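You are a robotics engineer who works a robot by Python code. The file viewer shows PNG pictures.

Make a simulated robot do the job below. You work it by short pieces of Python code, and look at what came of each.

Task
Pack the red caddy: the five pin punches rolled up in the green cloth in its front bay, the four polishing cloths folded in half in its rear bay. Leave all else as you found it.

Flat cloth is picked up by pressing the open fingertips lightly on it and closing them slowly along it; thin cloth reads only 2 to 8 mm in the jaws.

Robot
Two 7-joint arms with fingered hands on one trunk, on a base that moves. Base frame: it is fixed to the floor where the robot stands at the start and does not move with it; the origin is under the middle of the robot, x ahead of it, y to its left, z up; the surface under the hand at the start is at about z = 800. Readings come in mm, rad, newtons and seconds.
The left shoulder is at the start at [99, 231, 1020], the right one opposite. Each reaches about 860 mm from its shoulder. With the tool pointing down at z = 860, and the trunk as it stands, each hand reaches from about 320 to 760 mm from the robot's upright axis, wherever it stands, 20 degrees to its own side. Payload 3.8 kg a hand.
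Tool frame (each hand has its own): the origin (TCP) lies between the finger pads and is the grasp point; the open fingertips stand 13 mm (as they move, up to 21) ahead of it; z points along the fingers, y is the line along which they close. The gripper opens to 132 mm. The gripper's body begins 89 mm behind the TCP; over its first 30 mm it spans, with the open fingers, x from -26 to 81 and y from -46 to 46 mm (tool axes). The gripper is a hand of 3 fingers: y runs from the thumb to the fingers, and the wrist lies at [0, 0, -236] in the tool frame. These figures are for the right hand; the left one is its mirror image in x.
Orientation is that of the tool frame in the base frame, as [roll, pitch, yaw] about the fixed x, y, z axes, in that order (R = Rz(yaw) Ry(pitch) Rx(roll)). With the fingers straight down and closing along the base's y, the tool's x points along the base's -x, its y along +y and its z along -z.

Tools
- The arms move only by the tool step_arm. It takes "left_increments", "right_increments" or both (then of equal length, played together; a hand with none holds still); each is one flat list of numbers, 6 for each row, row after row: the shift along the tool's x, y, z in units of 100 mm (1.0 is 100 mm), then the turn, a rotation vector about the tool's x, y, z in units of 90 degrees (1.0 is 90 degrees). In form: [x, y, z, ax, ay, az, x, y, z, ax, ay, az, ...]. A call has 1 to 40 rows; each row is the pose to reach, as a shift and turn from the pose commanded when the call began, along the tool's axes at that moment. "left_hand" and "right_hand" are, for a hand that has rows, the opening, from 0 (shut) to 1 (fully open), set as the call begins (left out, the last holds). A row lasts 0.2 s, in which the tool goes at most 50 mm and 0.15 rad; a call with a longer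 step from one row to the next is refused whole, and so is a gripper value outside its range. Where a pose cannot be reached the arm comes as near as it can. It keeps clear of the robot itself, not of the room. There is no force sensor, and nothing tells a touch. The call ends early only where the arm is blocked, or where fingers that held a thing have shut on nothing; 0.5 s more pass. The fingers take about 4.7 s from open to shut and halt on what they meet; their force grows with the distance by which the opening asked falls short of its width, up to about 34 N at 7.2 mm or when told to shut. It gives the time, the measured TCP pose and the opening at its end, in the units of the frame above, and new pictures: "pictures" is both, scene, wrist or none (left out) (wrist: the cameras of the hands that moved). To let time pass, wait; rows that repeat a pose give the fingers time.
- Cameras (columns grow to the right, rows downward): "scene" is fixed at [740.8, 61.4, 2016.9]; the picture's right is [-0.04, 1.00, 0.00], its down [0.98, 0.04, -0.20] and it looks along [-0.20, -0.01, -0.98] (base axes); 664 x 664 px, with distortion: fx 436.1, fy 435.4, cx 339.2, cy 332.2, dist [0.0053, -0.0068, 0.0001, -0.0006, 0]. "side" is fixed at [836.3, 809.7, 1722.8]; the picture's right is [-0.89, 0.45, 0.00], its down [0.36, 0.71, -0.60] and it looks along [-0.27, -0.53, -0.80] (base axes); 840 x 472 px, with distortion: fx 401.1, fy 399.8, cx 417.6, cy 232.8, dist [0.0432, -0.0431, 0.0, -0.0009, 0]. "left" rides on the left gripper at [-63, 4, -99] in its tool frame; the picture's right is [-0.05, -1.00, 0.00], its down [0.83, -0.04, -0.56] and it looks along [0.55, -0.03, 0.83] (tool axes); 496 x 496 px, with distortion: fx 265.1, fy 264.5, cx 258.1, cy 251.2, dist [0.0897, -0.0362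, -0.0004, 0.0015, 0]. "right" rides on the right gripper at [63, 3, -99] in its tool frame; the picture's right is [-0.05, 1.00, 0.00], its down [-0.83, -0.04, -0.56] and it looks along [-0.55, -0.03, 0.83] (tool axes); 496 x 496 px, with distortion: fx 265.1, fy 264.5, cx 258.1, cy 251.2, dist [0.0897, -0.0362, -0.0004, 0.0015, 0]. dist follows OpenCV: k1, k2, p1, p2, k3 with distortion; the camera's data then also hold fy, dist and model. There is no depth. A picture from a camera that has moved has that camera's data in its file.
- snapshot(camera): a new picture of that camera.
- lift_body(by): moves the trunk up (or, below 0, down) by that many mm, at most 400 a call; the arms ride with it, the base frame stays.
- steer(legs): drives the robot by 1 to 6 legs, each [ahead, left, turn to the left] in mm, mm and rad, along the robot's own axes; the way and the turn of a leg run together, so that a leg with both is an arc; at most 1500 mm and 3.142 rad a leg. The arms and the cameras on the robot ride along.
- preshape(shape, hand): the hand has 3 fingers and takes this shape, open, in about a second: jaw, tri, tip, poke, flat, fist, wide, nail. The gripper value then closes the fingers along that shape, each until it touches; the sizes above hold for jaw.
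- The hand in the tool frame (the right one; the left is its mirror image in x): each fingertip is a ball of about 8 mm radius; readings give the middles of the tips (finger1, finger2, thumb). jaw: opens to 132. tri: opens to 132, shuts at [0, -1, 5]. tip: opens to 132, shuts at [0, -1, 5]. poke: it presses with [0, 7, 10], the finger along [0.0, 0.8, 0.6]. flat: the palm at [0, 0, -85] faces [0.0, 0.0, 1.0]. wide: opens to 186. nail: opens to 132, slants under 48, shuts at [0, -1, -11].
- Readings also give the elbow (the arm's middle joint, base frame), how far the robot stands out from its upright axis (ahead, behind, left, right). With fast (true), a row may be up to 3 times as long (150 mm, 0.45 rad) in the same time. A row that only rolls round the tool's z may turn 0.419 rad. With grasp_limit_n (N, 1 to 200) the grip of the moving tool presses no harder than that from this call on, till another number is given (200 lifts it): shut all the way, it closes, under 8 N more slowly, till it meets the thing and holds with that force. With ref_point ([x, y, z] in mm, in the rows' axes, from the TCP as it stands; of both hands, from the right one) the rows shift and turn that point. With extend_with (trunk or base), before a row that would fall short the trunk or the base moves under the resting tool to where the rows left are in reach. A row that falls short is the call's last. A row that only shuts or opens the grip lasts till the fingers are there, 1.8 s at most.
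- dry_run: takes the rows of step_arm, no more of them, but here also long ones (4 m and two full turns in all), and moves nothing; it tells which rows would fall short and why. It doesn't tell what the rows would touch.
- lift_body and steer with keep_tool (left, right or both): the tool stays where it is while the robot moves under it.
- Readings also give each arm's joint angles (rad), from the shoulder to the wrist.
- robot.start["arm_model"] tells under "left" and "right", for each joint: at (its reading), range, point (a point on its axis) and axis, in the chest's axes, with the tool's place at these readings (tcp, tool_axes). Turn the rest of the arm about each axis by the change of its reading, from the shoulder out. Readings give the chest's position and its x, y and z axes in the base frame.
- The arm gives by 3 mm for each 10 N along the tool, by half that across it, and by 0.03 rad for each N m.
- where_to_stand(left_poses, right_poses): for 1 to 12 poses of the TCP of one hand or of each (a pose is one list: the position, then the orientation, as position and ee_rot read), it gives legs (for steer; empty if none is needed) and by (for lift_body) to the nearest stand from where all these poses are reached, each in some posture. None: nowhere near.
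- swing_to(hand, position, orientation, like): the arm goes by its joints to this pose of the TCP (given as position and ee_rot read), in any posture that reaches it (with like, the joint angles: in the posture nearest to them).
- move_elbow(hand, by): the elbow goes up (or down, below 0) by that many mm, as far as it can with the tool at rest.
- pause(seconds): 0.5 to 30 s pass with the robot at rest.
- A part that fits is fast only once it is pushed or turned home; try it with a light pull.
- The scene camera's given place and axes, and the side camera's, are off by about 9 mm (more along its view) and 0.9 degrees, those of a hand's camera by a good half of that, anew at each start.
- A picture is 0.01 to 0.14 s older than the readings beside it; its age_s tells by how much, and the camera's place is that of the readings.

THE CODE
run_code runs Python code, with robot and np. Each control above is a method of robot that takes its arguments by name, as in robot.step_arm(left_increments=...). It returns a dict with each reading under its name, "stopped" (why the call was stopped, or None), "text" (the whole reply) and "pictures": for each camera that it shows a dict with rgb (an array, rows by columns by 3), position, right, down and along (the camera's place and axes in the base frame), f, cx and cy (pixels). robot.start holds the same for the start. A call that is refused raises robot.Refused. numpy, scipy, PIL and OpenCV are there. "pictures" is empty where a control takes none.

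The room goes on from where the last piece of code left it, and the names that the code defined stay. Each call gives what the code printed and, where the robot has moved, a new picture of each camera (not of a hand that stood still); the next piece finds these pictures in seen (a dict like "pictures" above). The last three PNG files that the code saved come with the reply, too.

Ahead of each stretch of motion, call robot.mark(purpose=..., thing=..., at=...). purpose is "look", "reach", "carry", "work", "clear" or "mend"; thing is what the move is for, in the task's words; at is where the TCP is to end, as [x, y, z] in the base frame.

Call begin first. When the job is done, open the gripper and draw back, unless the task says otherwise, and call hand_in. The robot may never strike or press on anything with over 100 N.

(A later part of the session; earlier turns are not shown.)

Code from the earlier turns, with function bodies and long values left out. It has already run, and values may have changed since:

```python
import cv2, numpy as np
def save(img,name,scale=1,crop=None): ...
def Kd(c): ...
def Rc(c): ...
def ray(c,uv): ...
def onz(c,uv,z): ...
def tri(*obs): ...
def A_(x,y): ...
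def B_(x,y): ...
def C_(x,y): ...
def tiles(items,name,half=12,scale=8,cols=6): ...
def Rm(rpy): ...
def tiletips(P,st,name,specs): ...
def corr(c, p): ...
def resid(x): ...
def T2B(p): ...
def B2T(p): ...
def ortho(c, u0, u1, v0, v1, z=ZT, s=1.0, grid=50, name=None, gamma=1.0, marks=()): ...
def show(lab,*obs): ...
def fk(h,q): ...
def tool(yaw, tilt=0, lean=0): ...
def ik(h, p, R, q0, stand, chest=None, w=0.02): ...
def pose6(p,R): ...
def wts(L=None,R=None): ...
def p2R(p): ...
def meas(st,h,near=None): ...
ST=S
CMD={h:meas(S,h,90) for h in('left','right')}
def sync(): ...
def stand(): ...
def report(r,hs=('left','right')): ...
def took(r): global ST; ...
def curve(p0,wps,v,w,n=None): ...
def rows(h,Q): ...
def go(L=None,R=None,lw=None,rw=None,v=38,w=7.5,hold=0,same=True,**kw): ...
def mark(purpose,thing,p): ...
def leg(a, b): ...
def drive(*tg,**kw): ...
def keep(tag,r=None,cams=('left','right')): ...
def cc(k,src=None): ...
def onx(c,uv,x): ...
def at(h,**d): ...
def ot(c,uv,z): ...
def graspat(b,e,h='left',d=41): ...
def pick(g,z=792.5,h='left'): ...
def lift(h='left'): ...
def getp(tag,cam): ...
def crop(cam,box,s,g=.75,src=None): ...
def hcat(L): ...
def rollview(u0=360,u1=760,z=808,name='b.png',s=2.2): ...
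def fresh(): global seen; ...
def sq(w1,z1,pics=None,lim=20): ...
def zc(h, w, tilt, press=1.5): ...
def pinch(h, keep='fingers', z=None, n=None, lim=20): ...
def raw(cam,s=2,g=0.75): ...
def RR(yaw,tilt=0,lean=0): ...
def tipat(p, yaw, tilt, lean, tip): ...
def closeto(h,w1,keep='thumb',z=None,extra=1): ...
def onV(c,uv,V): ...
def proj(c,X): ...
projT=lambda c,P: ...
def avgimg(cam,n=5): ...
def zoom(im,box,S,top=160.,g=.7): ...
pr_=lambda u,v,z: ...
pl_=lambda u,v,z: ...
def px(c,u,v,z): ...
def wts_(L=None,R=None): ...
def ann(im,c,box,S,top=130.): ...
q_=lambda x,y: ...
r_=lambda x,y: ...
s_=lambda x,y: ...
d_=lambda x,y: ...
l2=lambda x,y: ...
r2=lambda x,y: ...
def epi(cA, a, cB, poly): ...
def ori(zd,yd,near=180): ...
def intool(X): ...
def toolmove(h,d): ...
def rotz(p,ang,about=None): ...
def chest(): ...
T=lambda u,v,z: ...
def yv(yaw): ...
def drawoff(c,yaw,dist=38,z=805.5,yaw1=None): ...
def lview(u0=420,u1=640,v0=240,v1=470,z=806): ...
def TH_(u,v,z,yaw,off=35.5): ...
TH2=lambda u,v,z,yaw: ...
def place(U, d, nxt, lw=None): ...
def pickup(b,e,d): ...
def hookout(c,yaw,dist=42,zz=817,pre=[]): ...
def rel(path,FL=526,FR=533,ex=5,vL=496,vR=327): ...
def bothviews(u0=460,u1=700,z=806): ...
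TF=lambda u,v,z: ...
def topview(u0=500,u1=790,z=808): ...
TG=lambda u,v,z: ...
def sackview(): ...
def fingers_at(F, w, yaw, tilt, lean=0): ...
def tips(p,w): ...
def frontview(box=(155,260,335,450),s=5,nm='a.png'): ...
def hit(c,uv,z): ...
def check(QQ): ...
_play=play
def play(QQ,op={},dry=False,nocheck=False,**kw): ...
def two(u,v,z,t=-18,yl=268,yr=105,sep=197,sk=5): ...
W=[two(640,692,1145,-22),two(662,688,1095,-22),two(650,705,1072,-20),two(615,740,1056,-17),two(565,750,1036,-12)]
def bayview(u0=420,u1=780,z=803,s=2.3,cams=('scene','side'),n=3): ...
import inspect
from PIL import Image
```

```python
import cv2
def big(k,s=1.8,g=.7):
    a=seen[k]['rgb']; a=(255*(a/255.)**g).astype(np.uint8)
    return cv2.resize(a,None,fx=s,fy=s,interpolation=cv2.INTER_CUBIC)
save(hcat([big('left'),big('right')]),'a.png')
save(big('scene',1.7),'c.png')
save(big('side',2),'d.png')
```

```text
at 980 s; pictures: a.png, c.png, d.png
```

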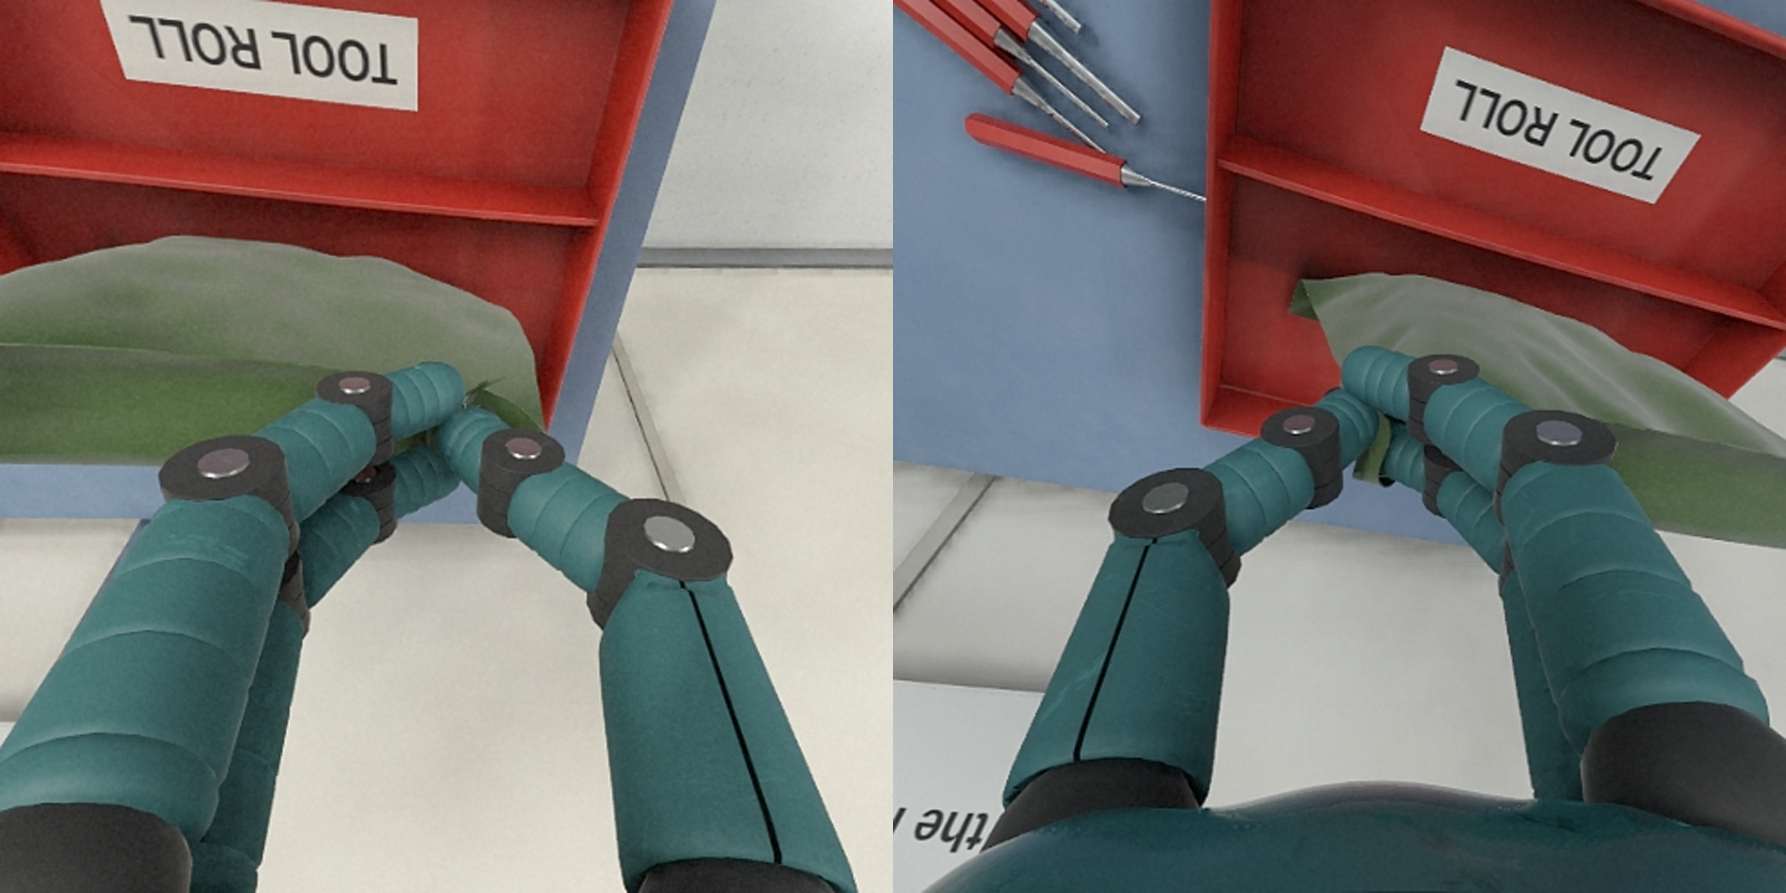

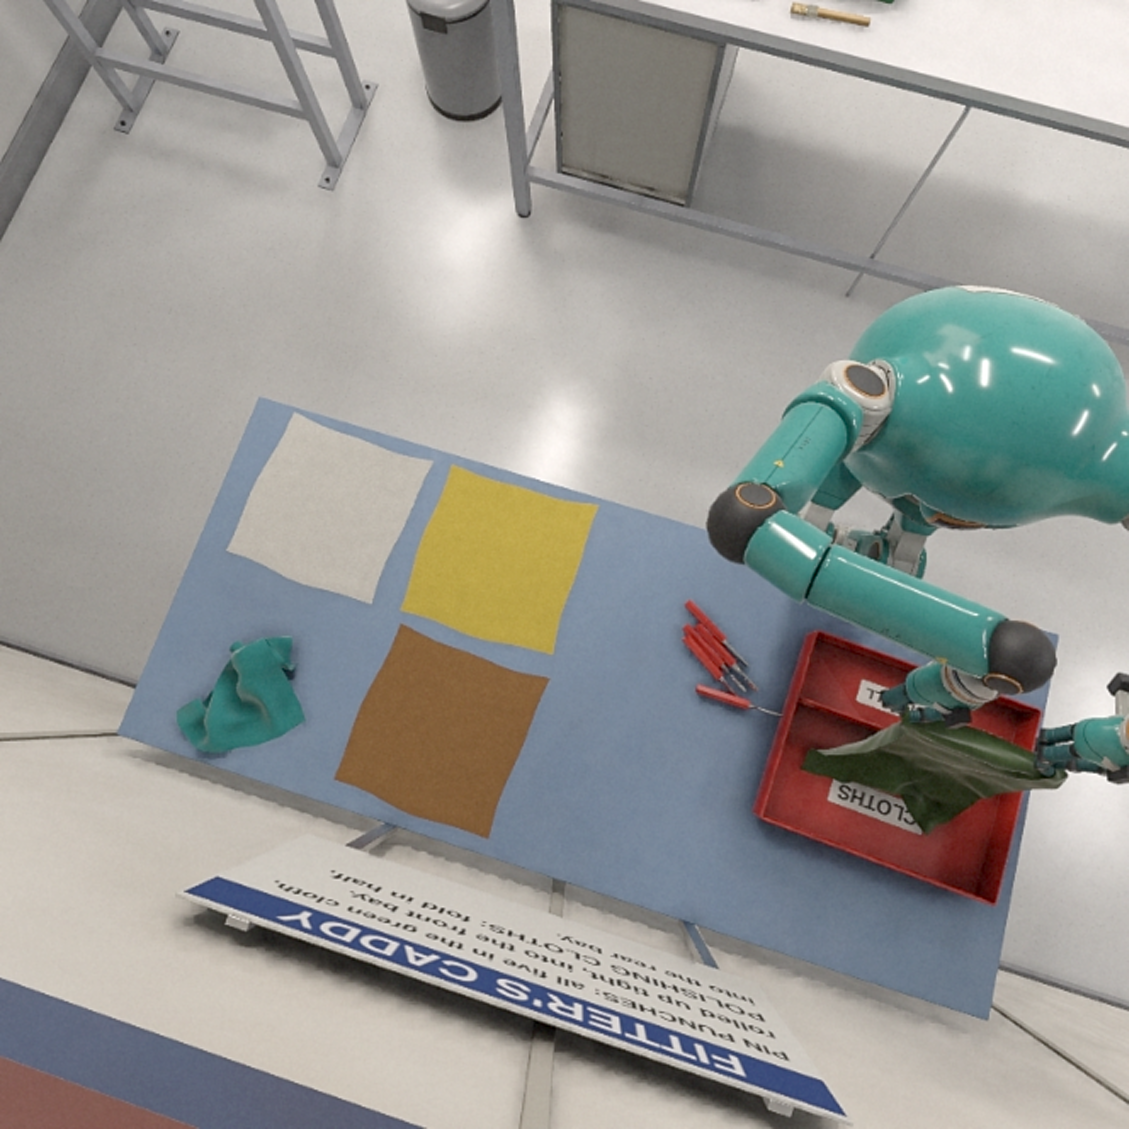

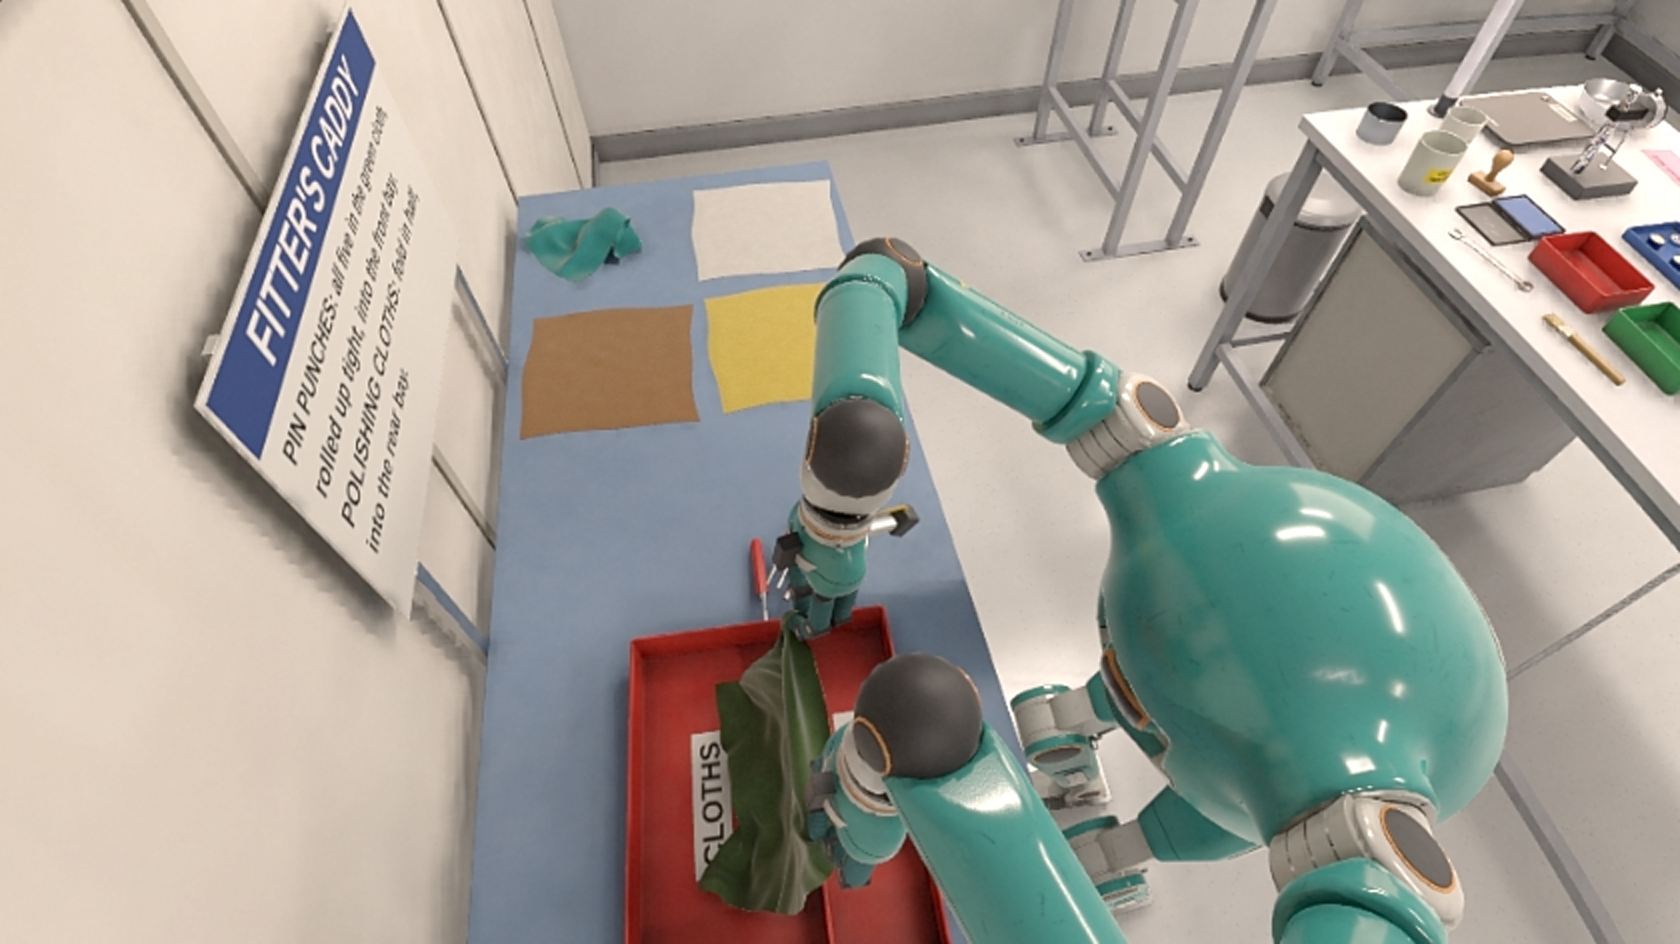

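```python
W=[two(520,746,1036,t=-10),two(482,742,1022,t=-6),two(484,740,965,t=-6),two(488,740,915,t=-6)]
mark('carry','green cloth',W[-1][0])
r=go(L=[w[0] for w in W],R=[w[1] for w in W],v=16)
fresh()
save(hcat([big('left'),big('right')]),'a.png')
bayview()
```

```text
t 983.9 stopped None
  left [488.3 836.  915.7 267.8  -6.2  -0.1] off [ 0.3 -2.5  0.7 -0.2 -0.2 -0.1] w 0.0 tips [[-12.7, 6.0, 6.8], [12.3, 5.4, 4.7], [-0.1, -4.0, 4.2]]
  right [484.1 640.7 916.4 104.8  -6.1   0.1] off [ 1.1 -0.8  0.4 -0.2 -0.1  0.1] w 0.0 tips [[11.8, 1.9, 5.8], [-12.3, 6.2, 6.4], [-0.6, -4.1, 4.0]]
at 984 s; pictures: scene, right, left, side, a.png, b.png
```

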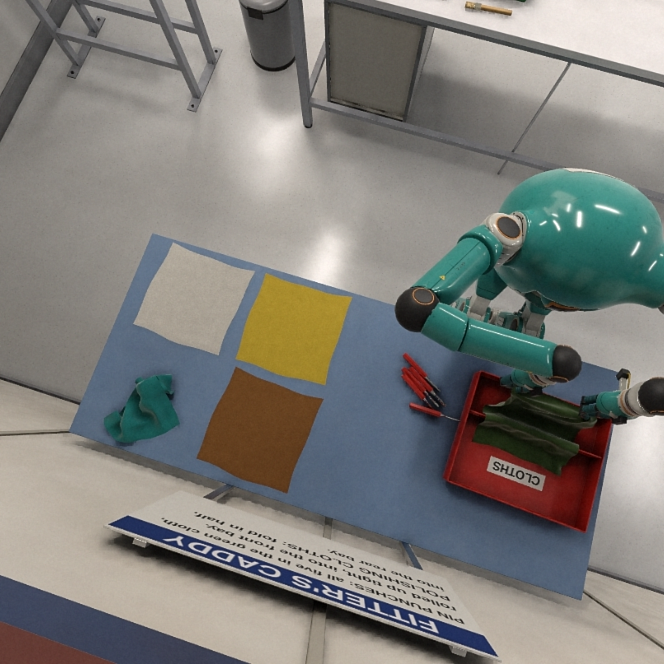

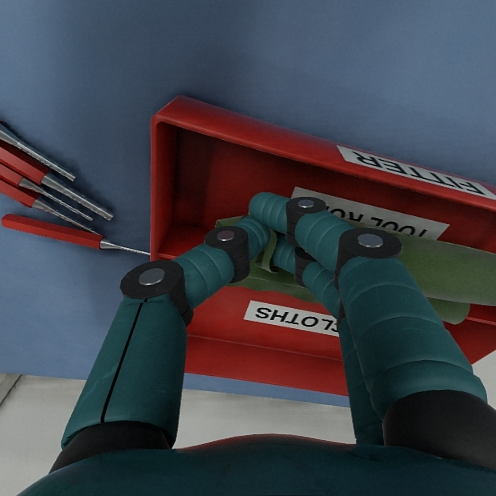

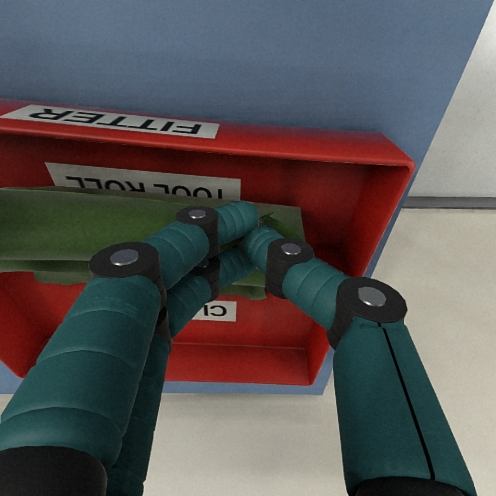

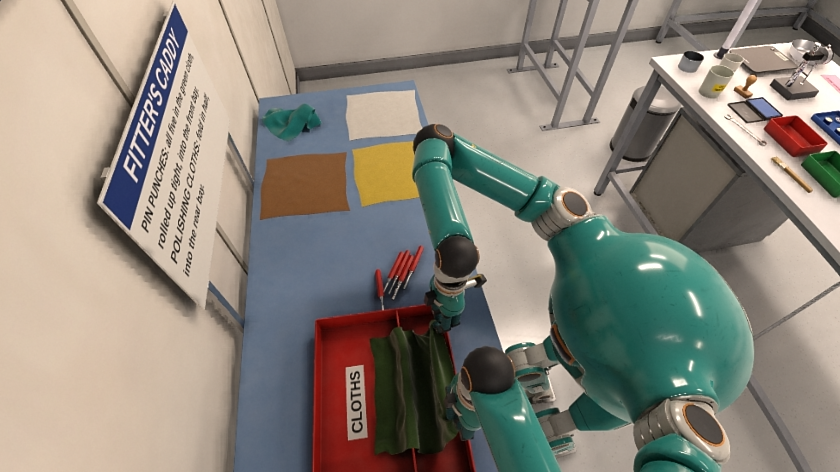

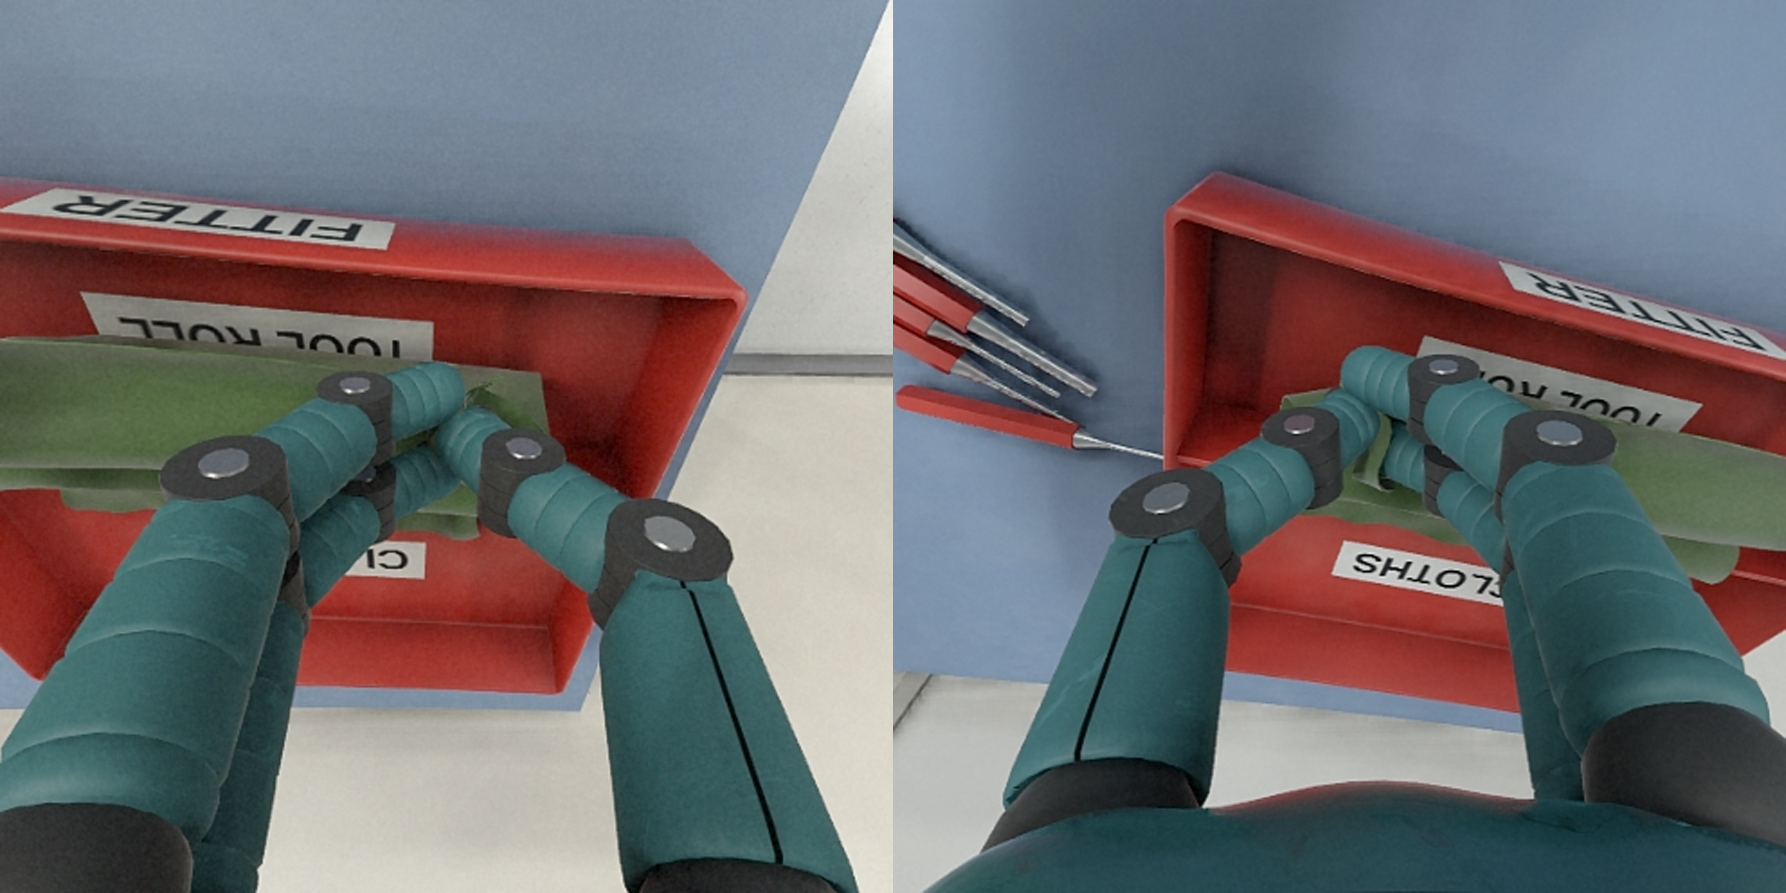

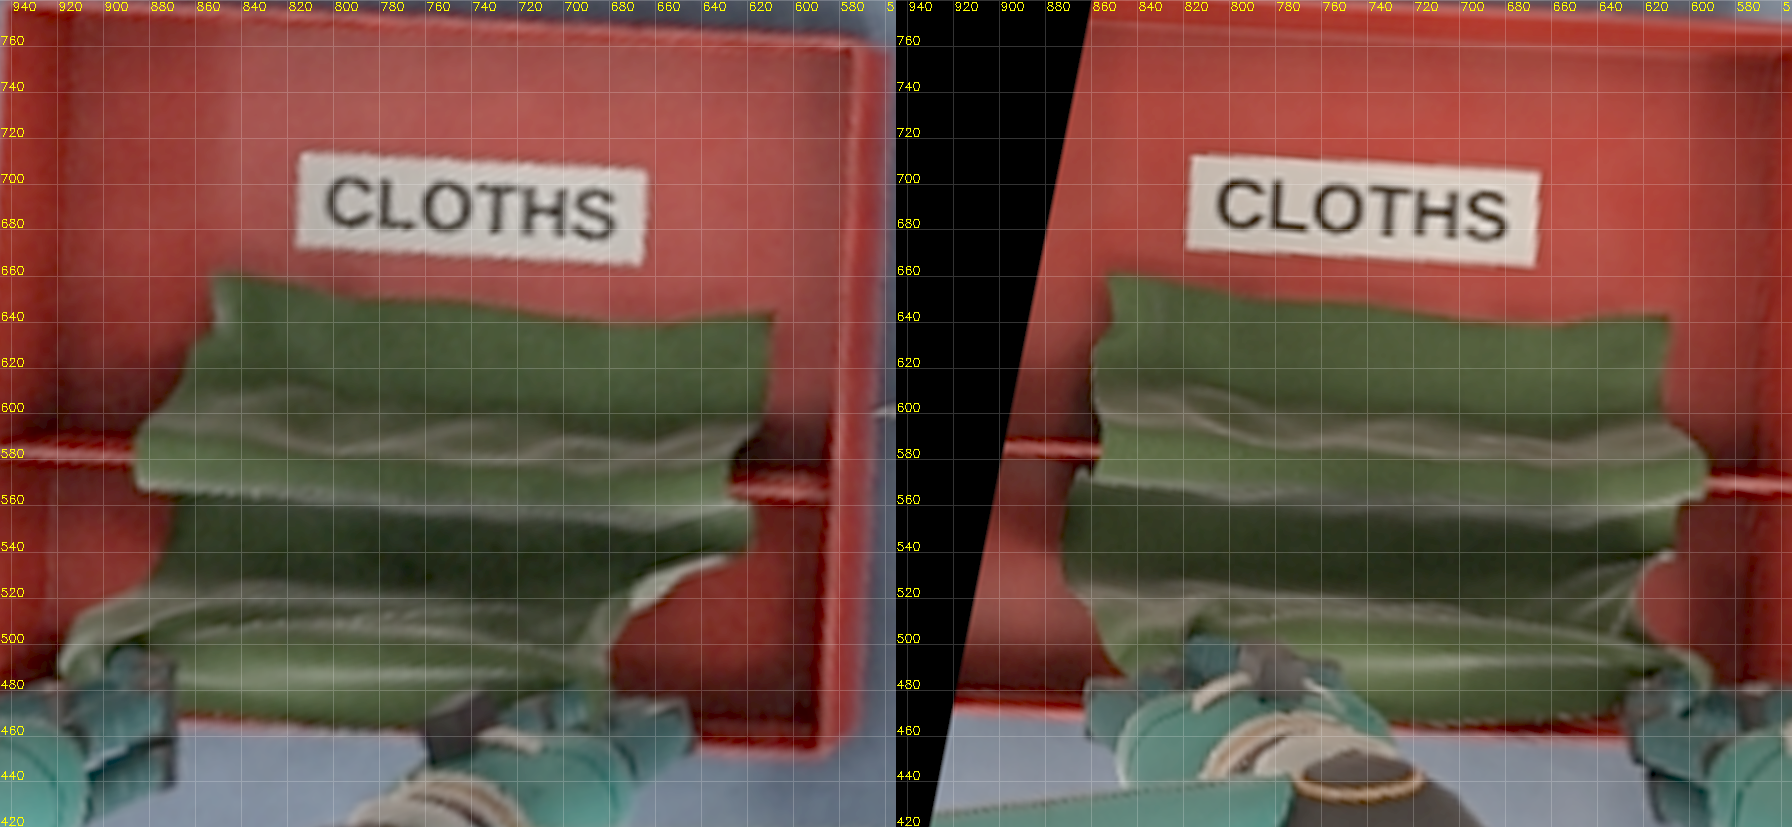

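```python
W=[two(470,740,894,t=-6),two(455,740,876,t=-6),two(446,740,869,t=-6)]
mark('carry','green cloth',W[-1][0])
r=go(L=[w[0] for w in W],R=[w[1] for w in W],v=12)
fresh()
save(hcat([big('left'),big('right')]),'a.png')
bayview(u0=400,u1=700)
```

```text
Traceback (most recent call last):
  File "code358", line 3, in <module>
    r=go(L=[w[0] for w in W],R=[w[1] for w in W],v=12)
  File "code11", line 57, in go
    return play(QQ,{'left':lw,'right':rw},**kw)
  File "code327", line 9, in play
    if not dry and not nocheck: check(QQ)
                                ~~~~~^^^^
  File "code327", line 6, in check
    if 'every row is in reach' not in r['text']: raise RuntimeError('dry run: '+r['text'][:600])
                                                 ^^^^^^^^^^^^^^^^^^^^^^^^^^^^^^^^^^^^^^^^^^^^^^^
RuntimeError: dry run: left hand would fall short: row 8 (row 8: joint 1, 7 at its end (1 is at the shoulder); short by 4.0 mm and 0.017 rad; another posture of the arm reaches the last pose; with extend_with the robot looks for a place from which the rows are in reach)
left fingertips at the last pose, as now bent (base frame): [[643.0, 683.0, 862.0], [666.0, 677.0, 865.0], [657.0, 689.0, 865.0]]
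right fingertips at the last pose, as now bent (base frame): [[587.0, 500.0, 862.0], [611.0, 504.0, 864.0], [599.0, 493.0, 866.0]]
at 984 s; pictures: scene, side
```

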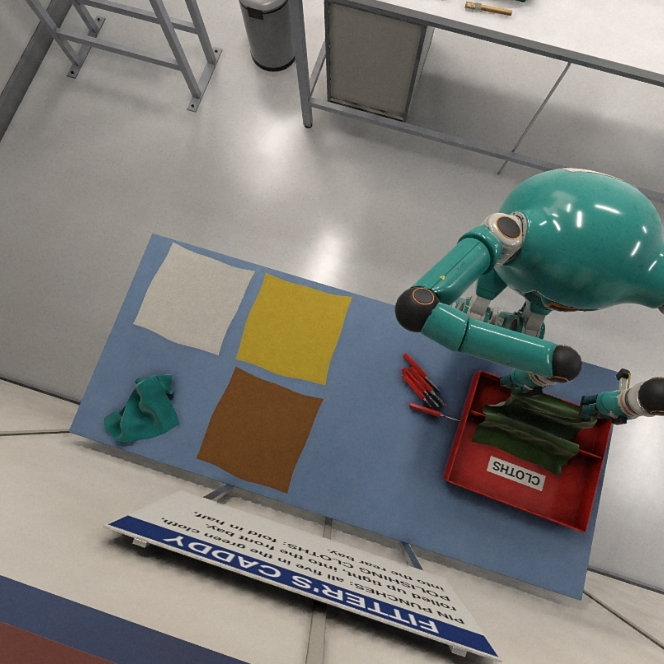

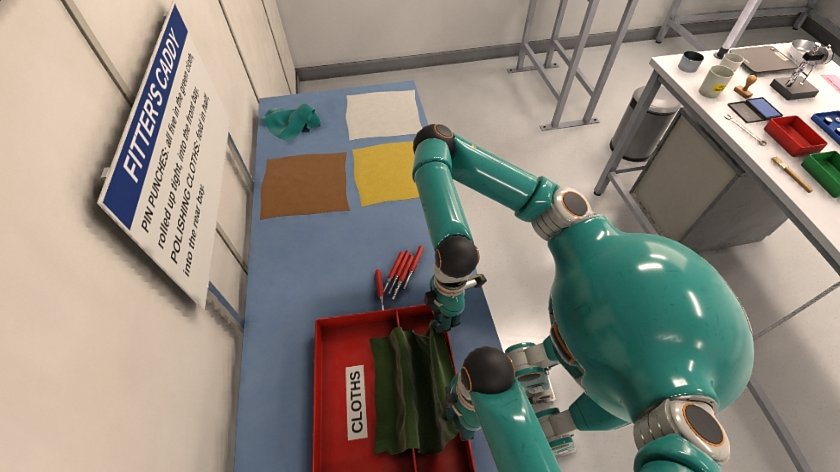

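```python
W=[two(470,740,894,t=-5,yl=266),two(455,740,876,t=-4,yl=263),two(446,740,869,t=-3,yl=260)]
mark('carry','green cloth',W[-1][0])
r=go(L=[w[0] for w in W],R=[w[1] for w in W],v=12)
fresh()
save(hcat([big('left'),big('right')]),'a.png')
bayview(u0=400,u1=700)
```

```text
t 986.1 stopped None
  left [446.7 836.1 869.4 260.2  -3.   -0.2] off [ 0.7 -2.4  0.4  0.2  0.  -0.2] w 0.0 tips [[-12.7, 6.0, 6.8], [12.3, 5.4, 4.7], [-0.1, -4.0, 4.2]]
  right [442.4 641.  870.3 104.7  -3.2   0. ] off [ 1.4 -0.5  0.3 -0.3 -0.2  0. ] w 0.0 tips [[11.8, 1.9, 5.8], [-12.3, 6.2, 6.4], [-0.6, -4.1, 4.0]]
at 986 s; pictures: scene, right, left, side, a.png, b.png
```

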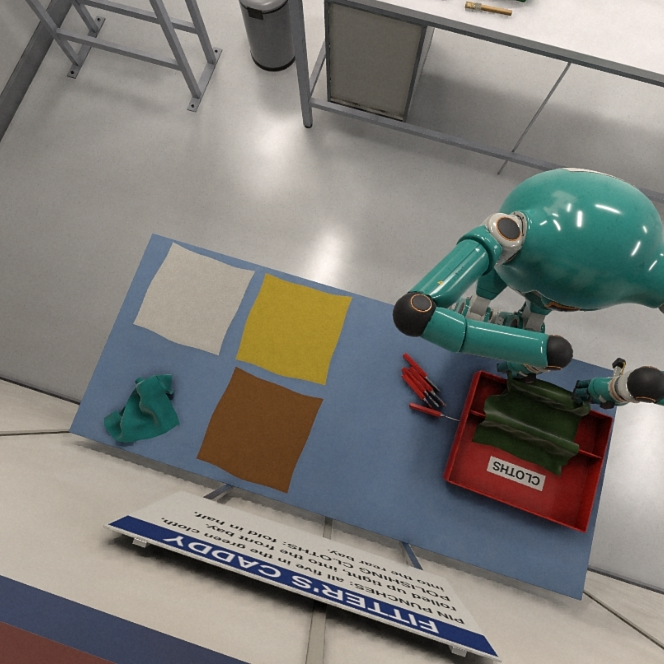

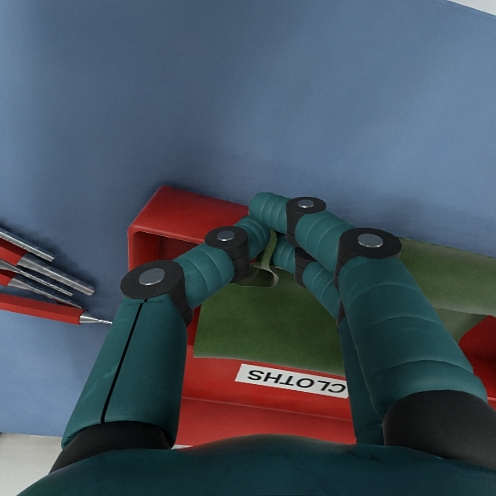

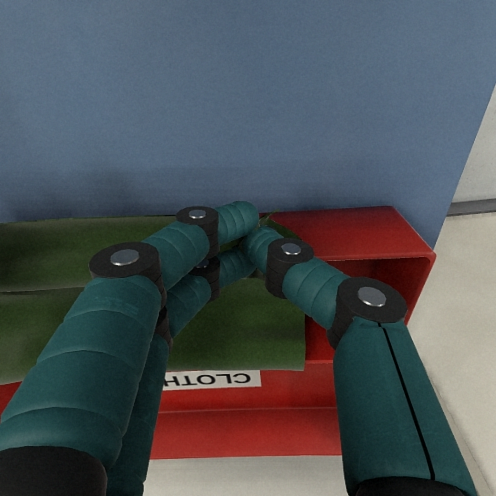

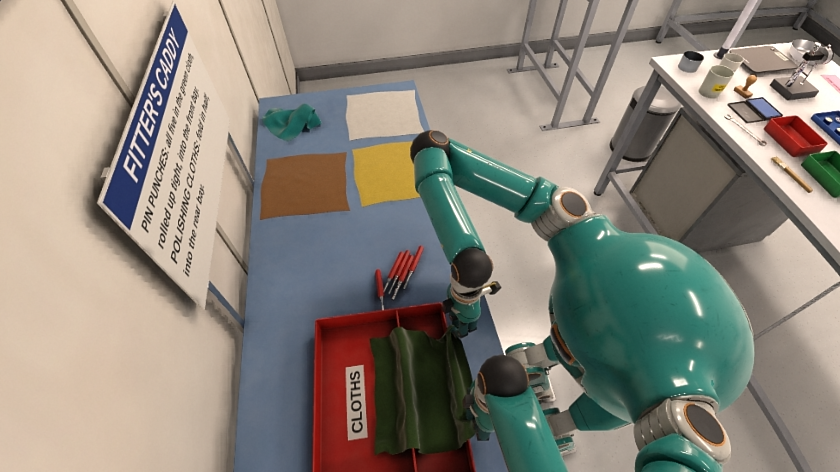

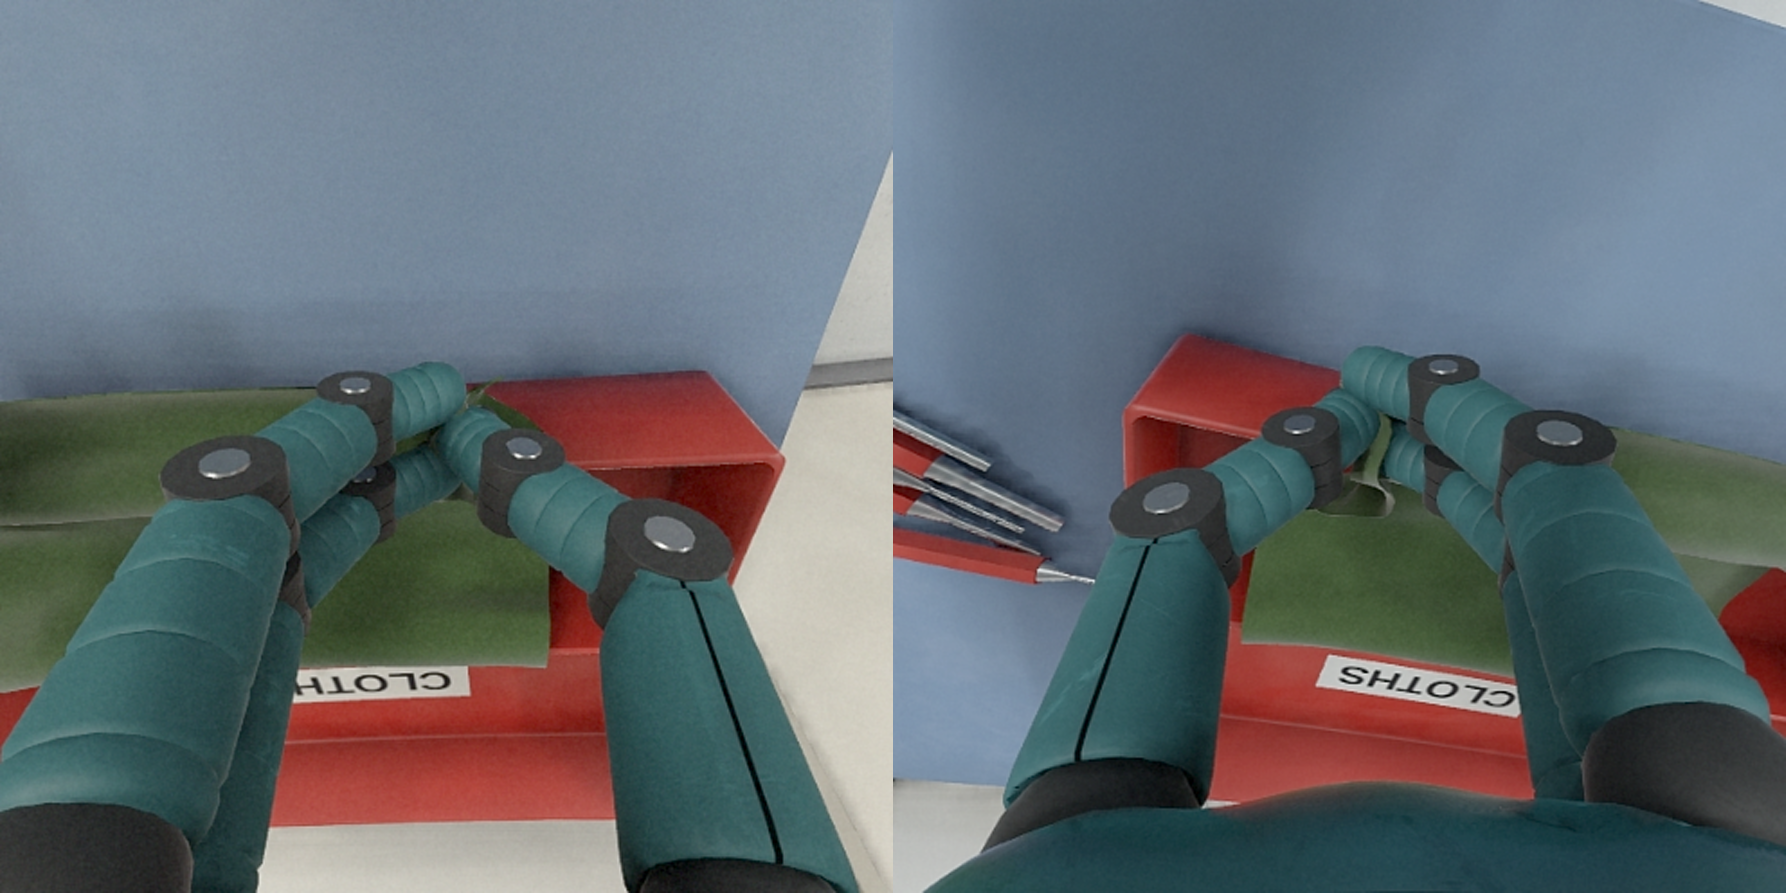

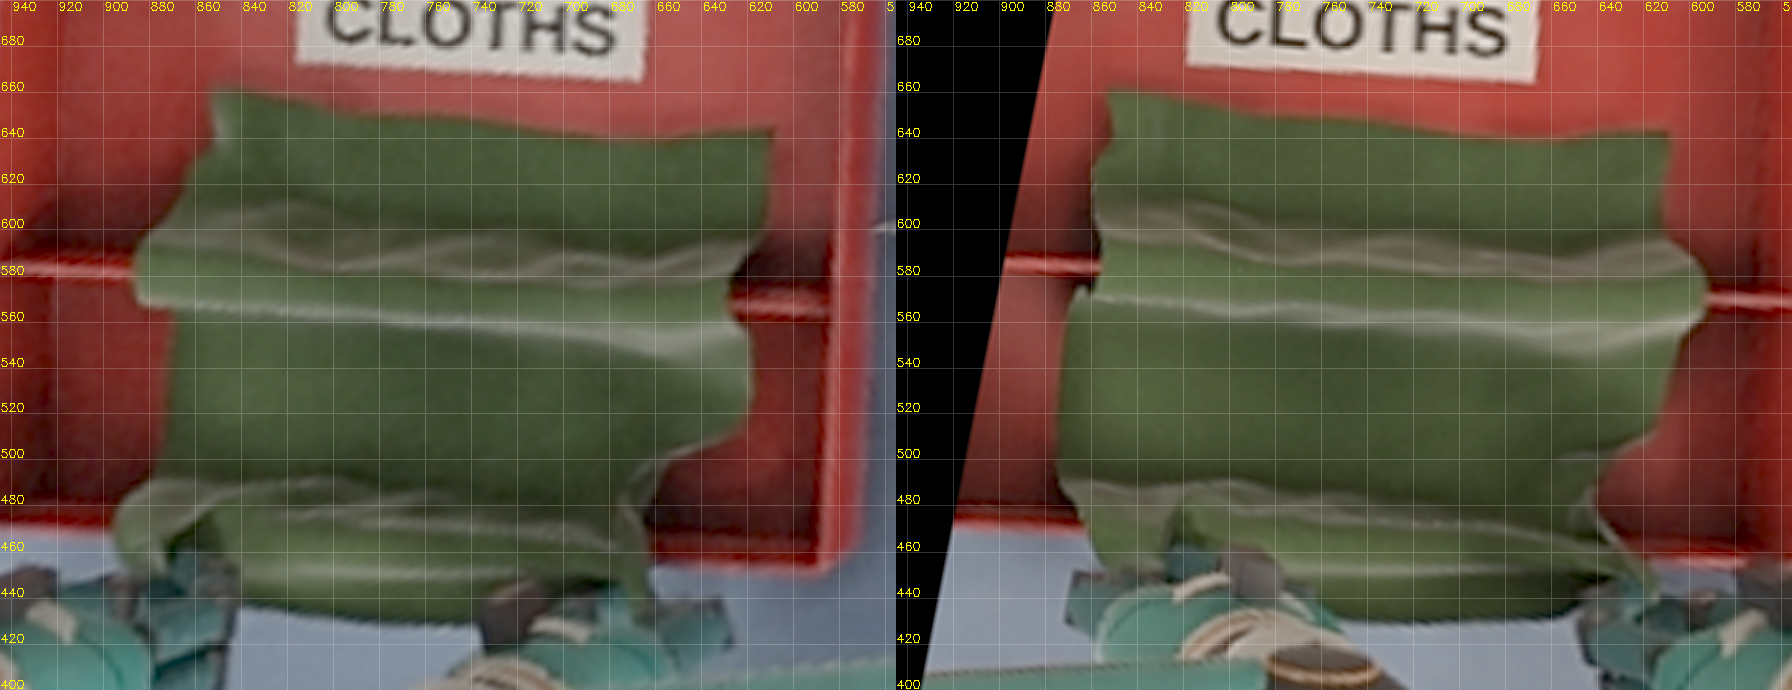

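```python
out=[]
for k in('scene','side'):
    c=dict(cc(k)); c['rgb']=avgimg(k,4).astype(np.uint8); out.append(ortho(c,440,630,350,580,z=805,s=4,grid=10,gamma=.7))
save(hcat(out),'a.png')
save(ortho(cc('right'),440,630,350,580,z=805,s=4,grid=10,gamma=.7),'b.png')
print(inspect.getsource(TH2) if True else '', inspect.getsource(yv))
```

```text
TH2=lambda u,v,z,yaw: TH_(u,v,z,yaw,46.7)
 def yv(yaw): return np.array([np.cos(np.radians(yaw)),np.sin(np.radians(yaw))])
at 986 s; pictures: a.png, b.png
```

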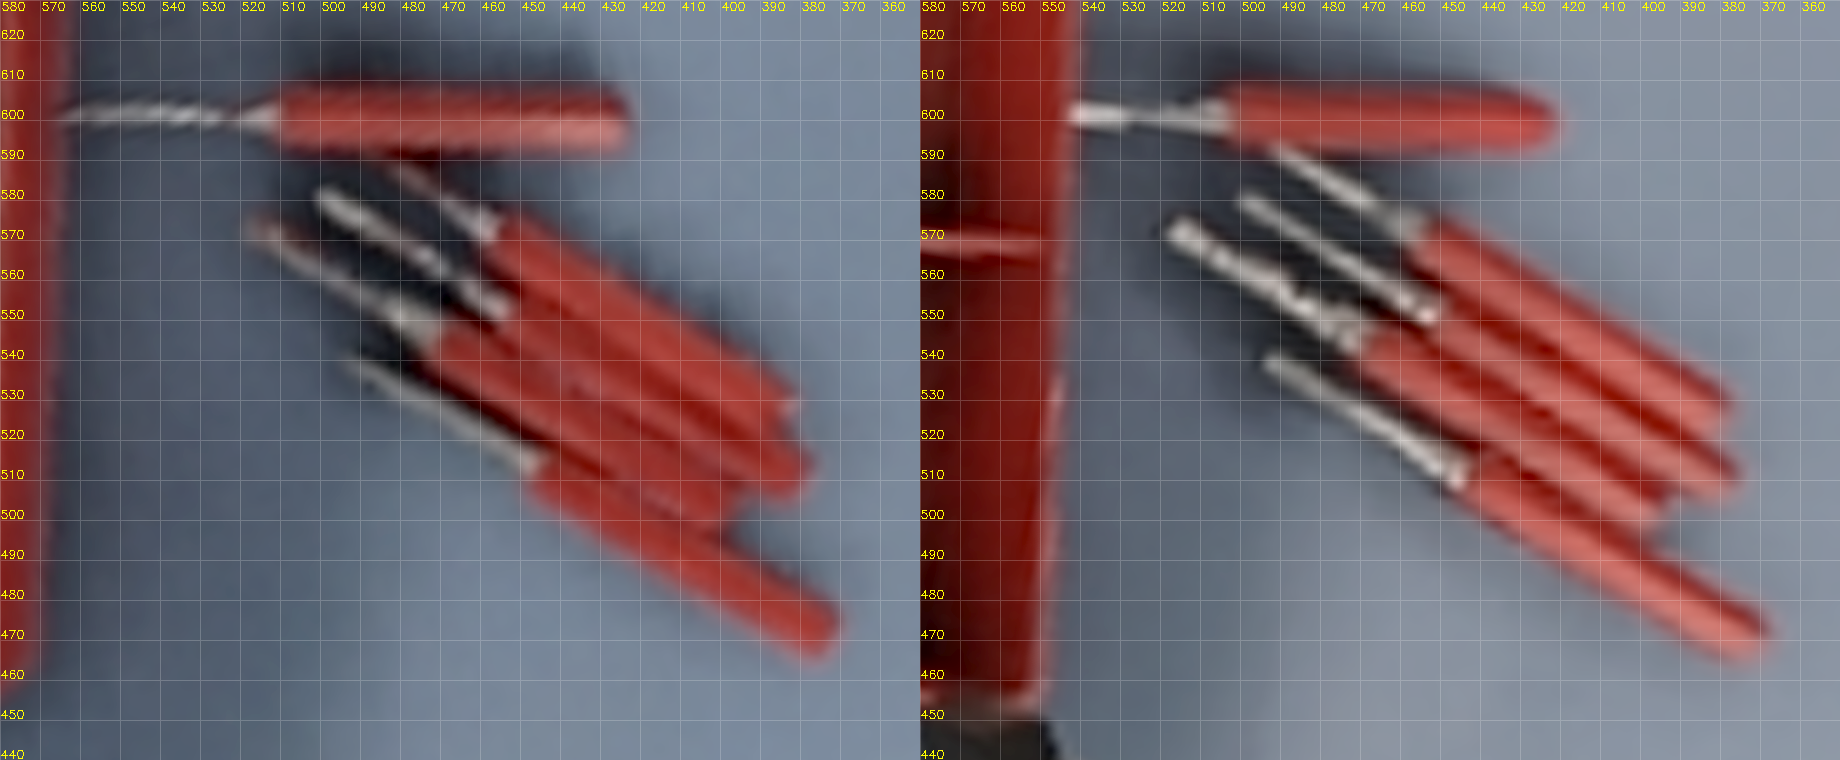

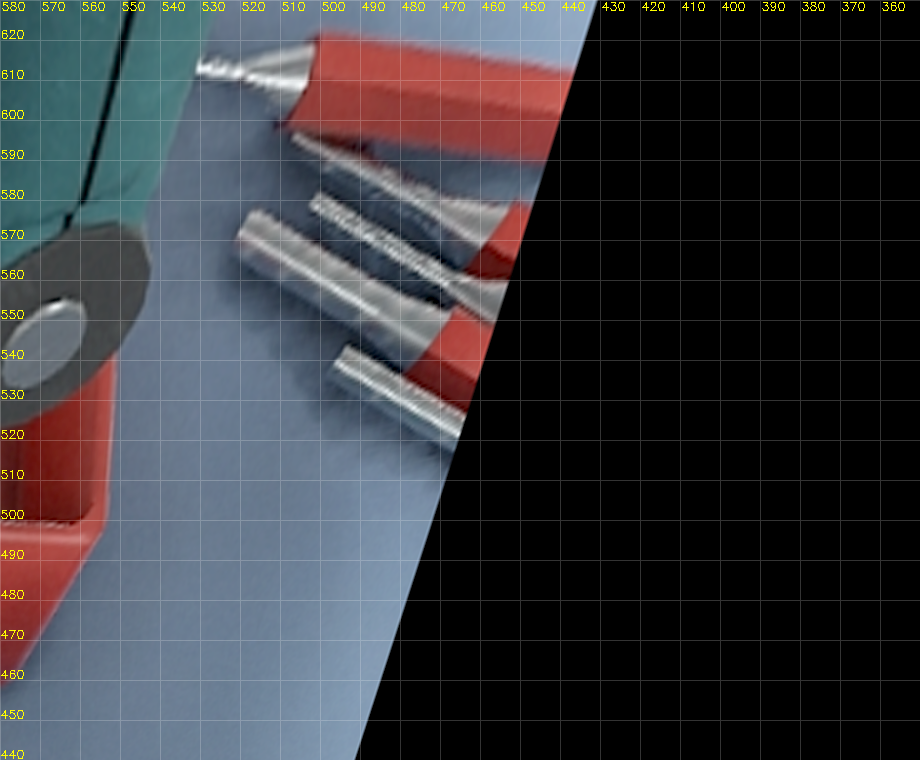

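```python
mark('clear','green cloth',(500,520,915))
Q=np.array([at('right',dv=-1,dz=-1),at('right',dv=-3,dz=-2),at('right',dv=-5,dz=-2),at('right',dv=-6,dz=-1),at('right',dv=-6,dz=2)])
Q=np.vstack([Q,curve(Q[-1],[(441,630,897,106,-2,0),(470,580,918,125,0,0),(520,510,915,155,0,0)],30,7.5)])
r=play({'right':Q},{'right':40})
r=robot.preshape(shape='nail',hand='right'); took(r)
fresh()
save(hcat([big('left'),big('right')]),'a.png')
bayview(u0=400,u1=700)
```

```text
t 989.7 stopped None
  right [521.3 508.3 914.5 155.   -0.2  -0. ] off [ 1.3 -1.7 -0.5 -0.  -0.2 -0. ] w 41.2 tips [[11.9, 28.9, 4.4], [-12.0, 28.8, 4.7], [-0.1, -28.9, 4.4]]
at 991 s; pictures: scene, right, side, a.png, b.png
```

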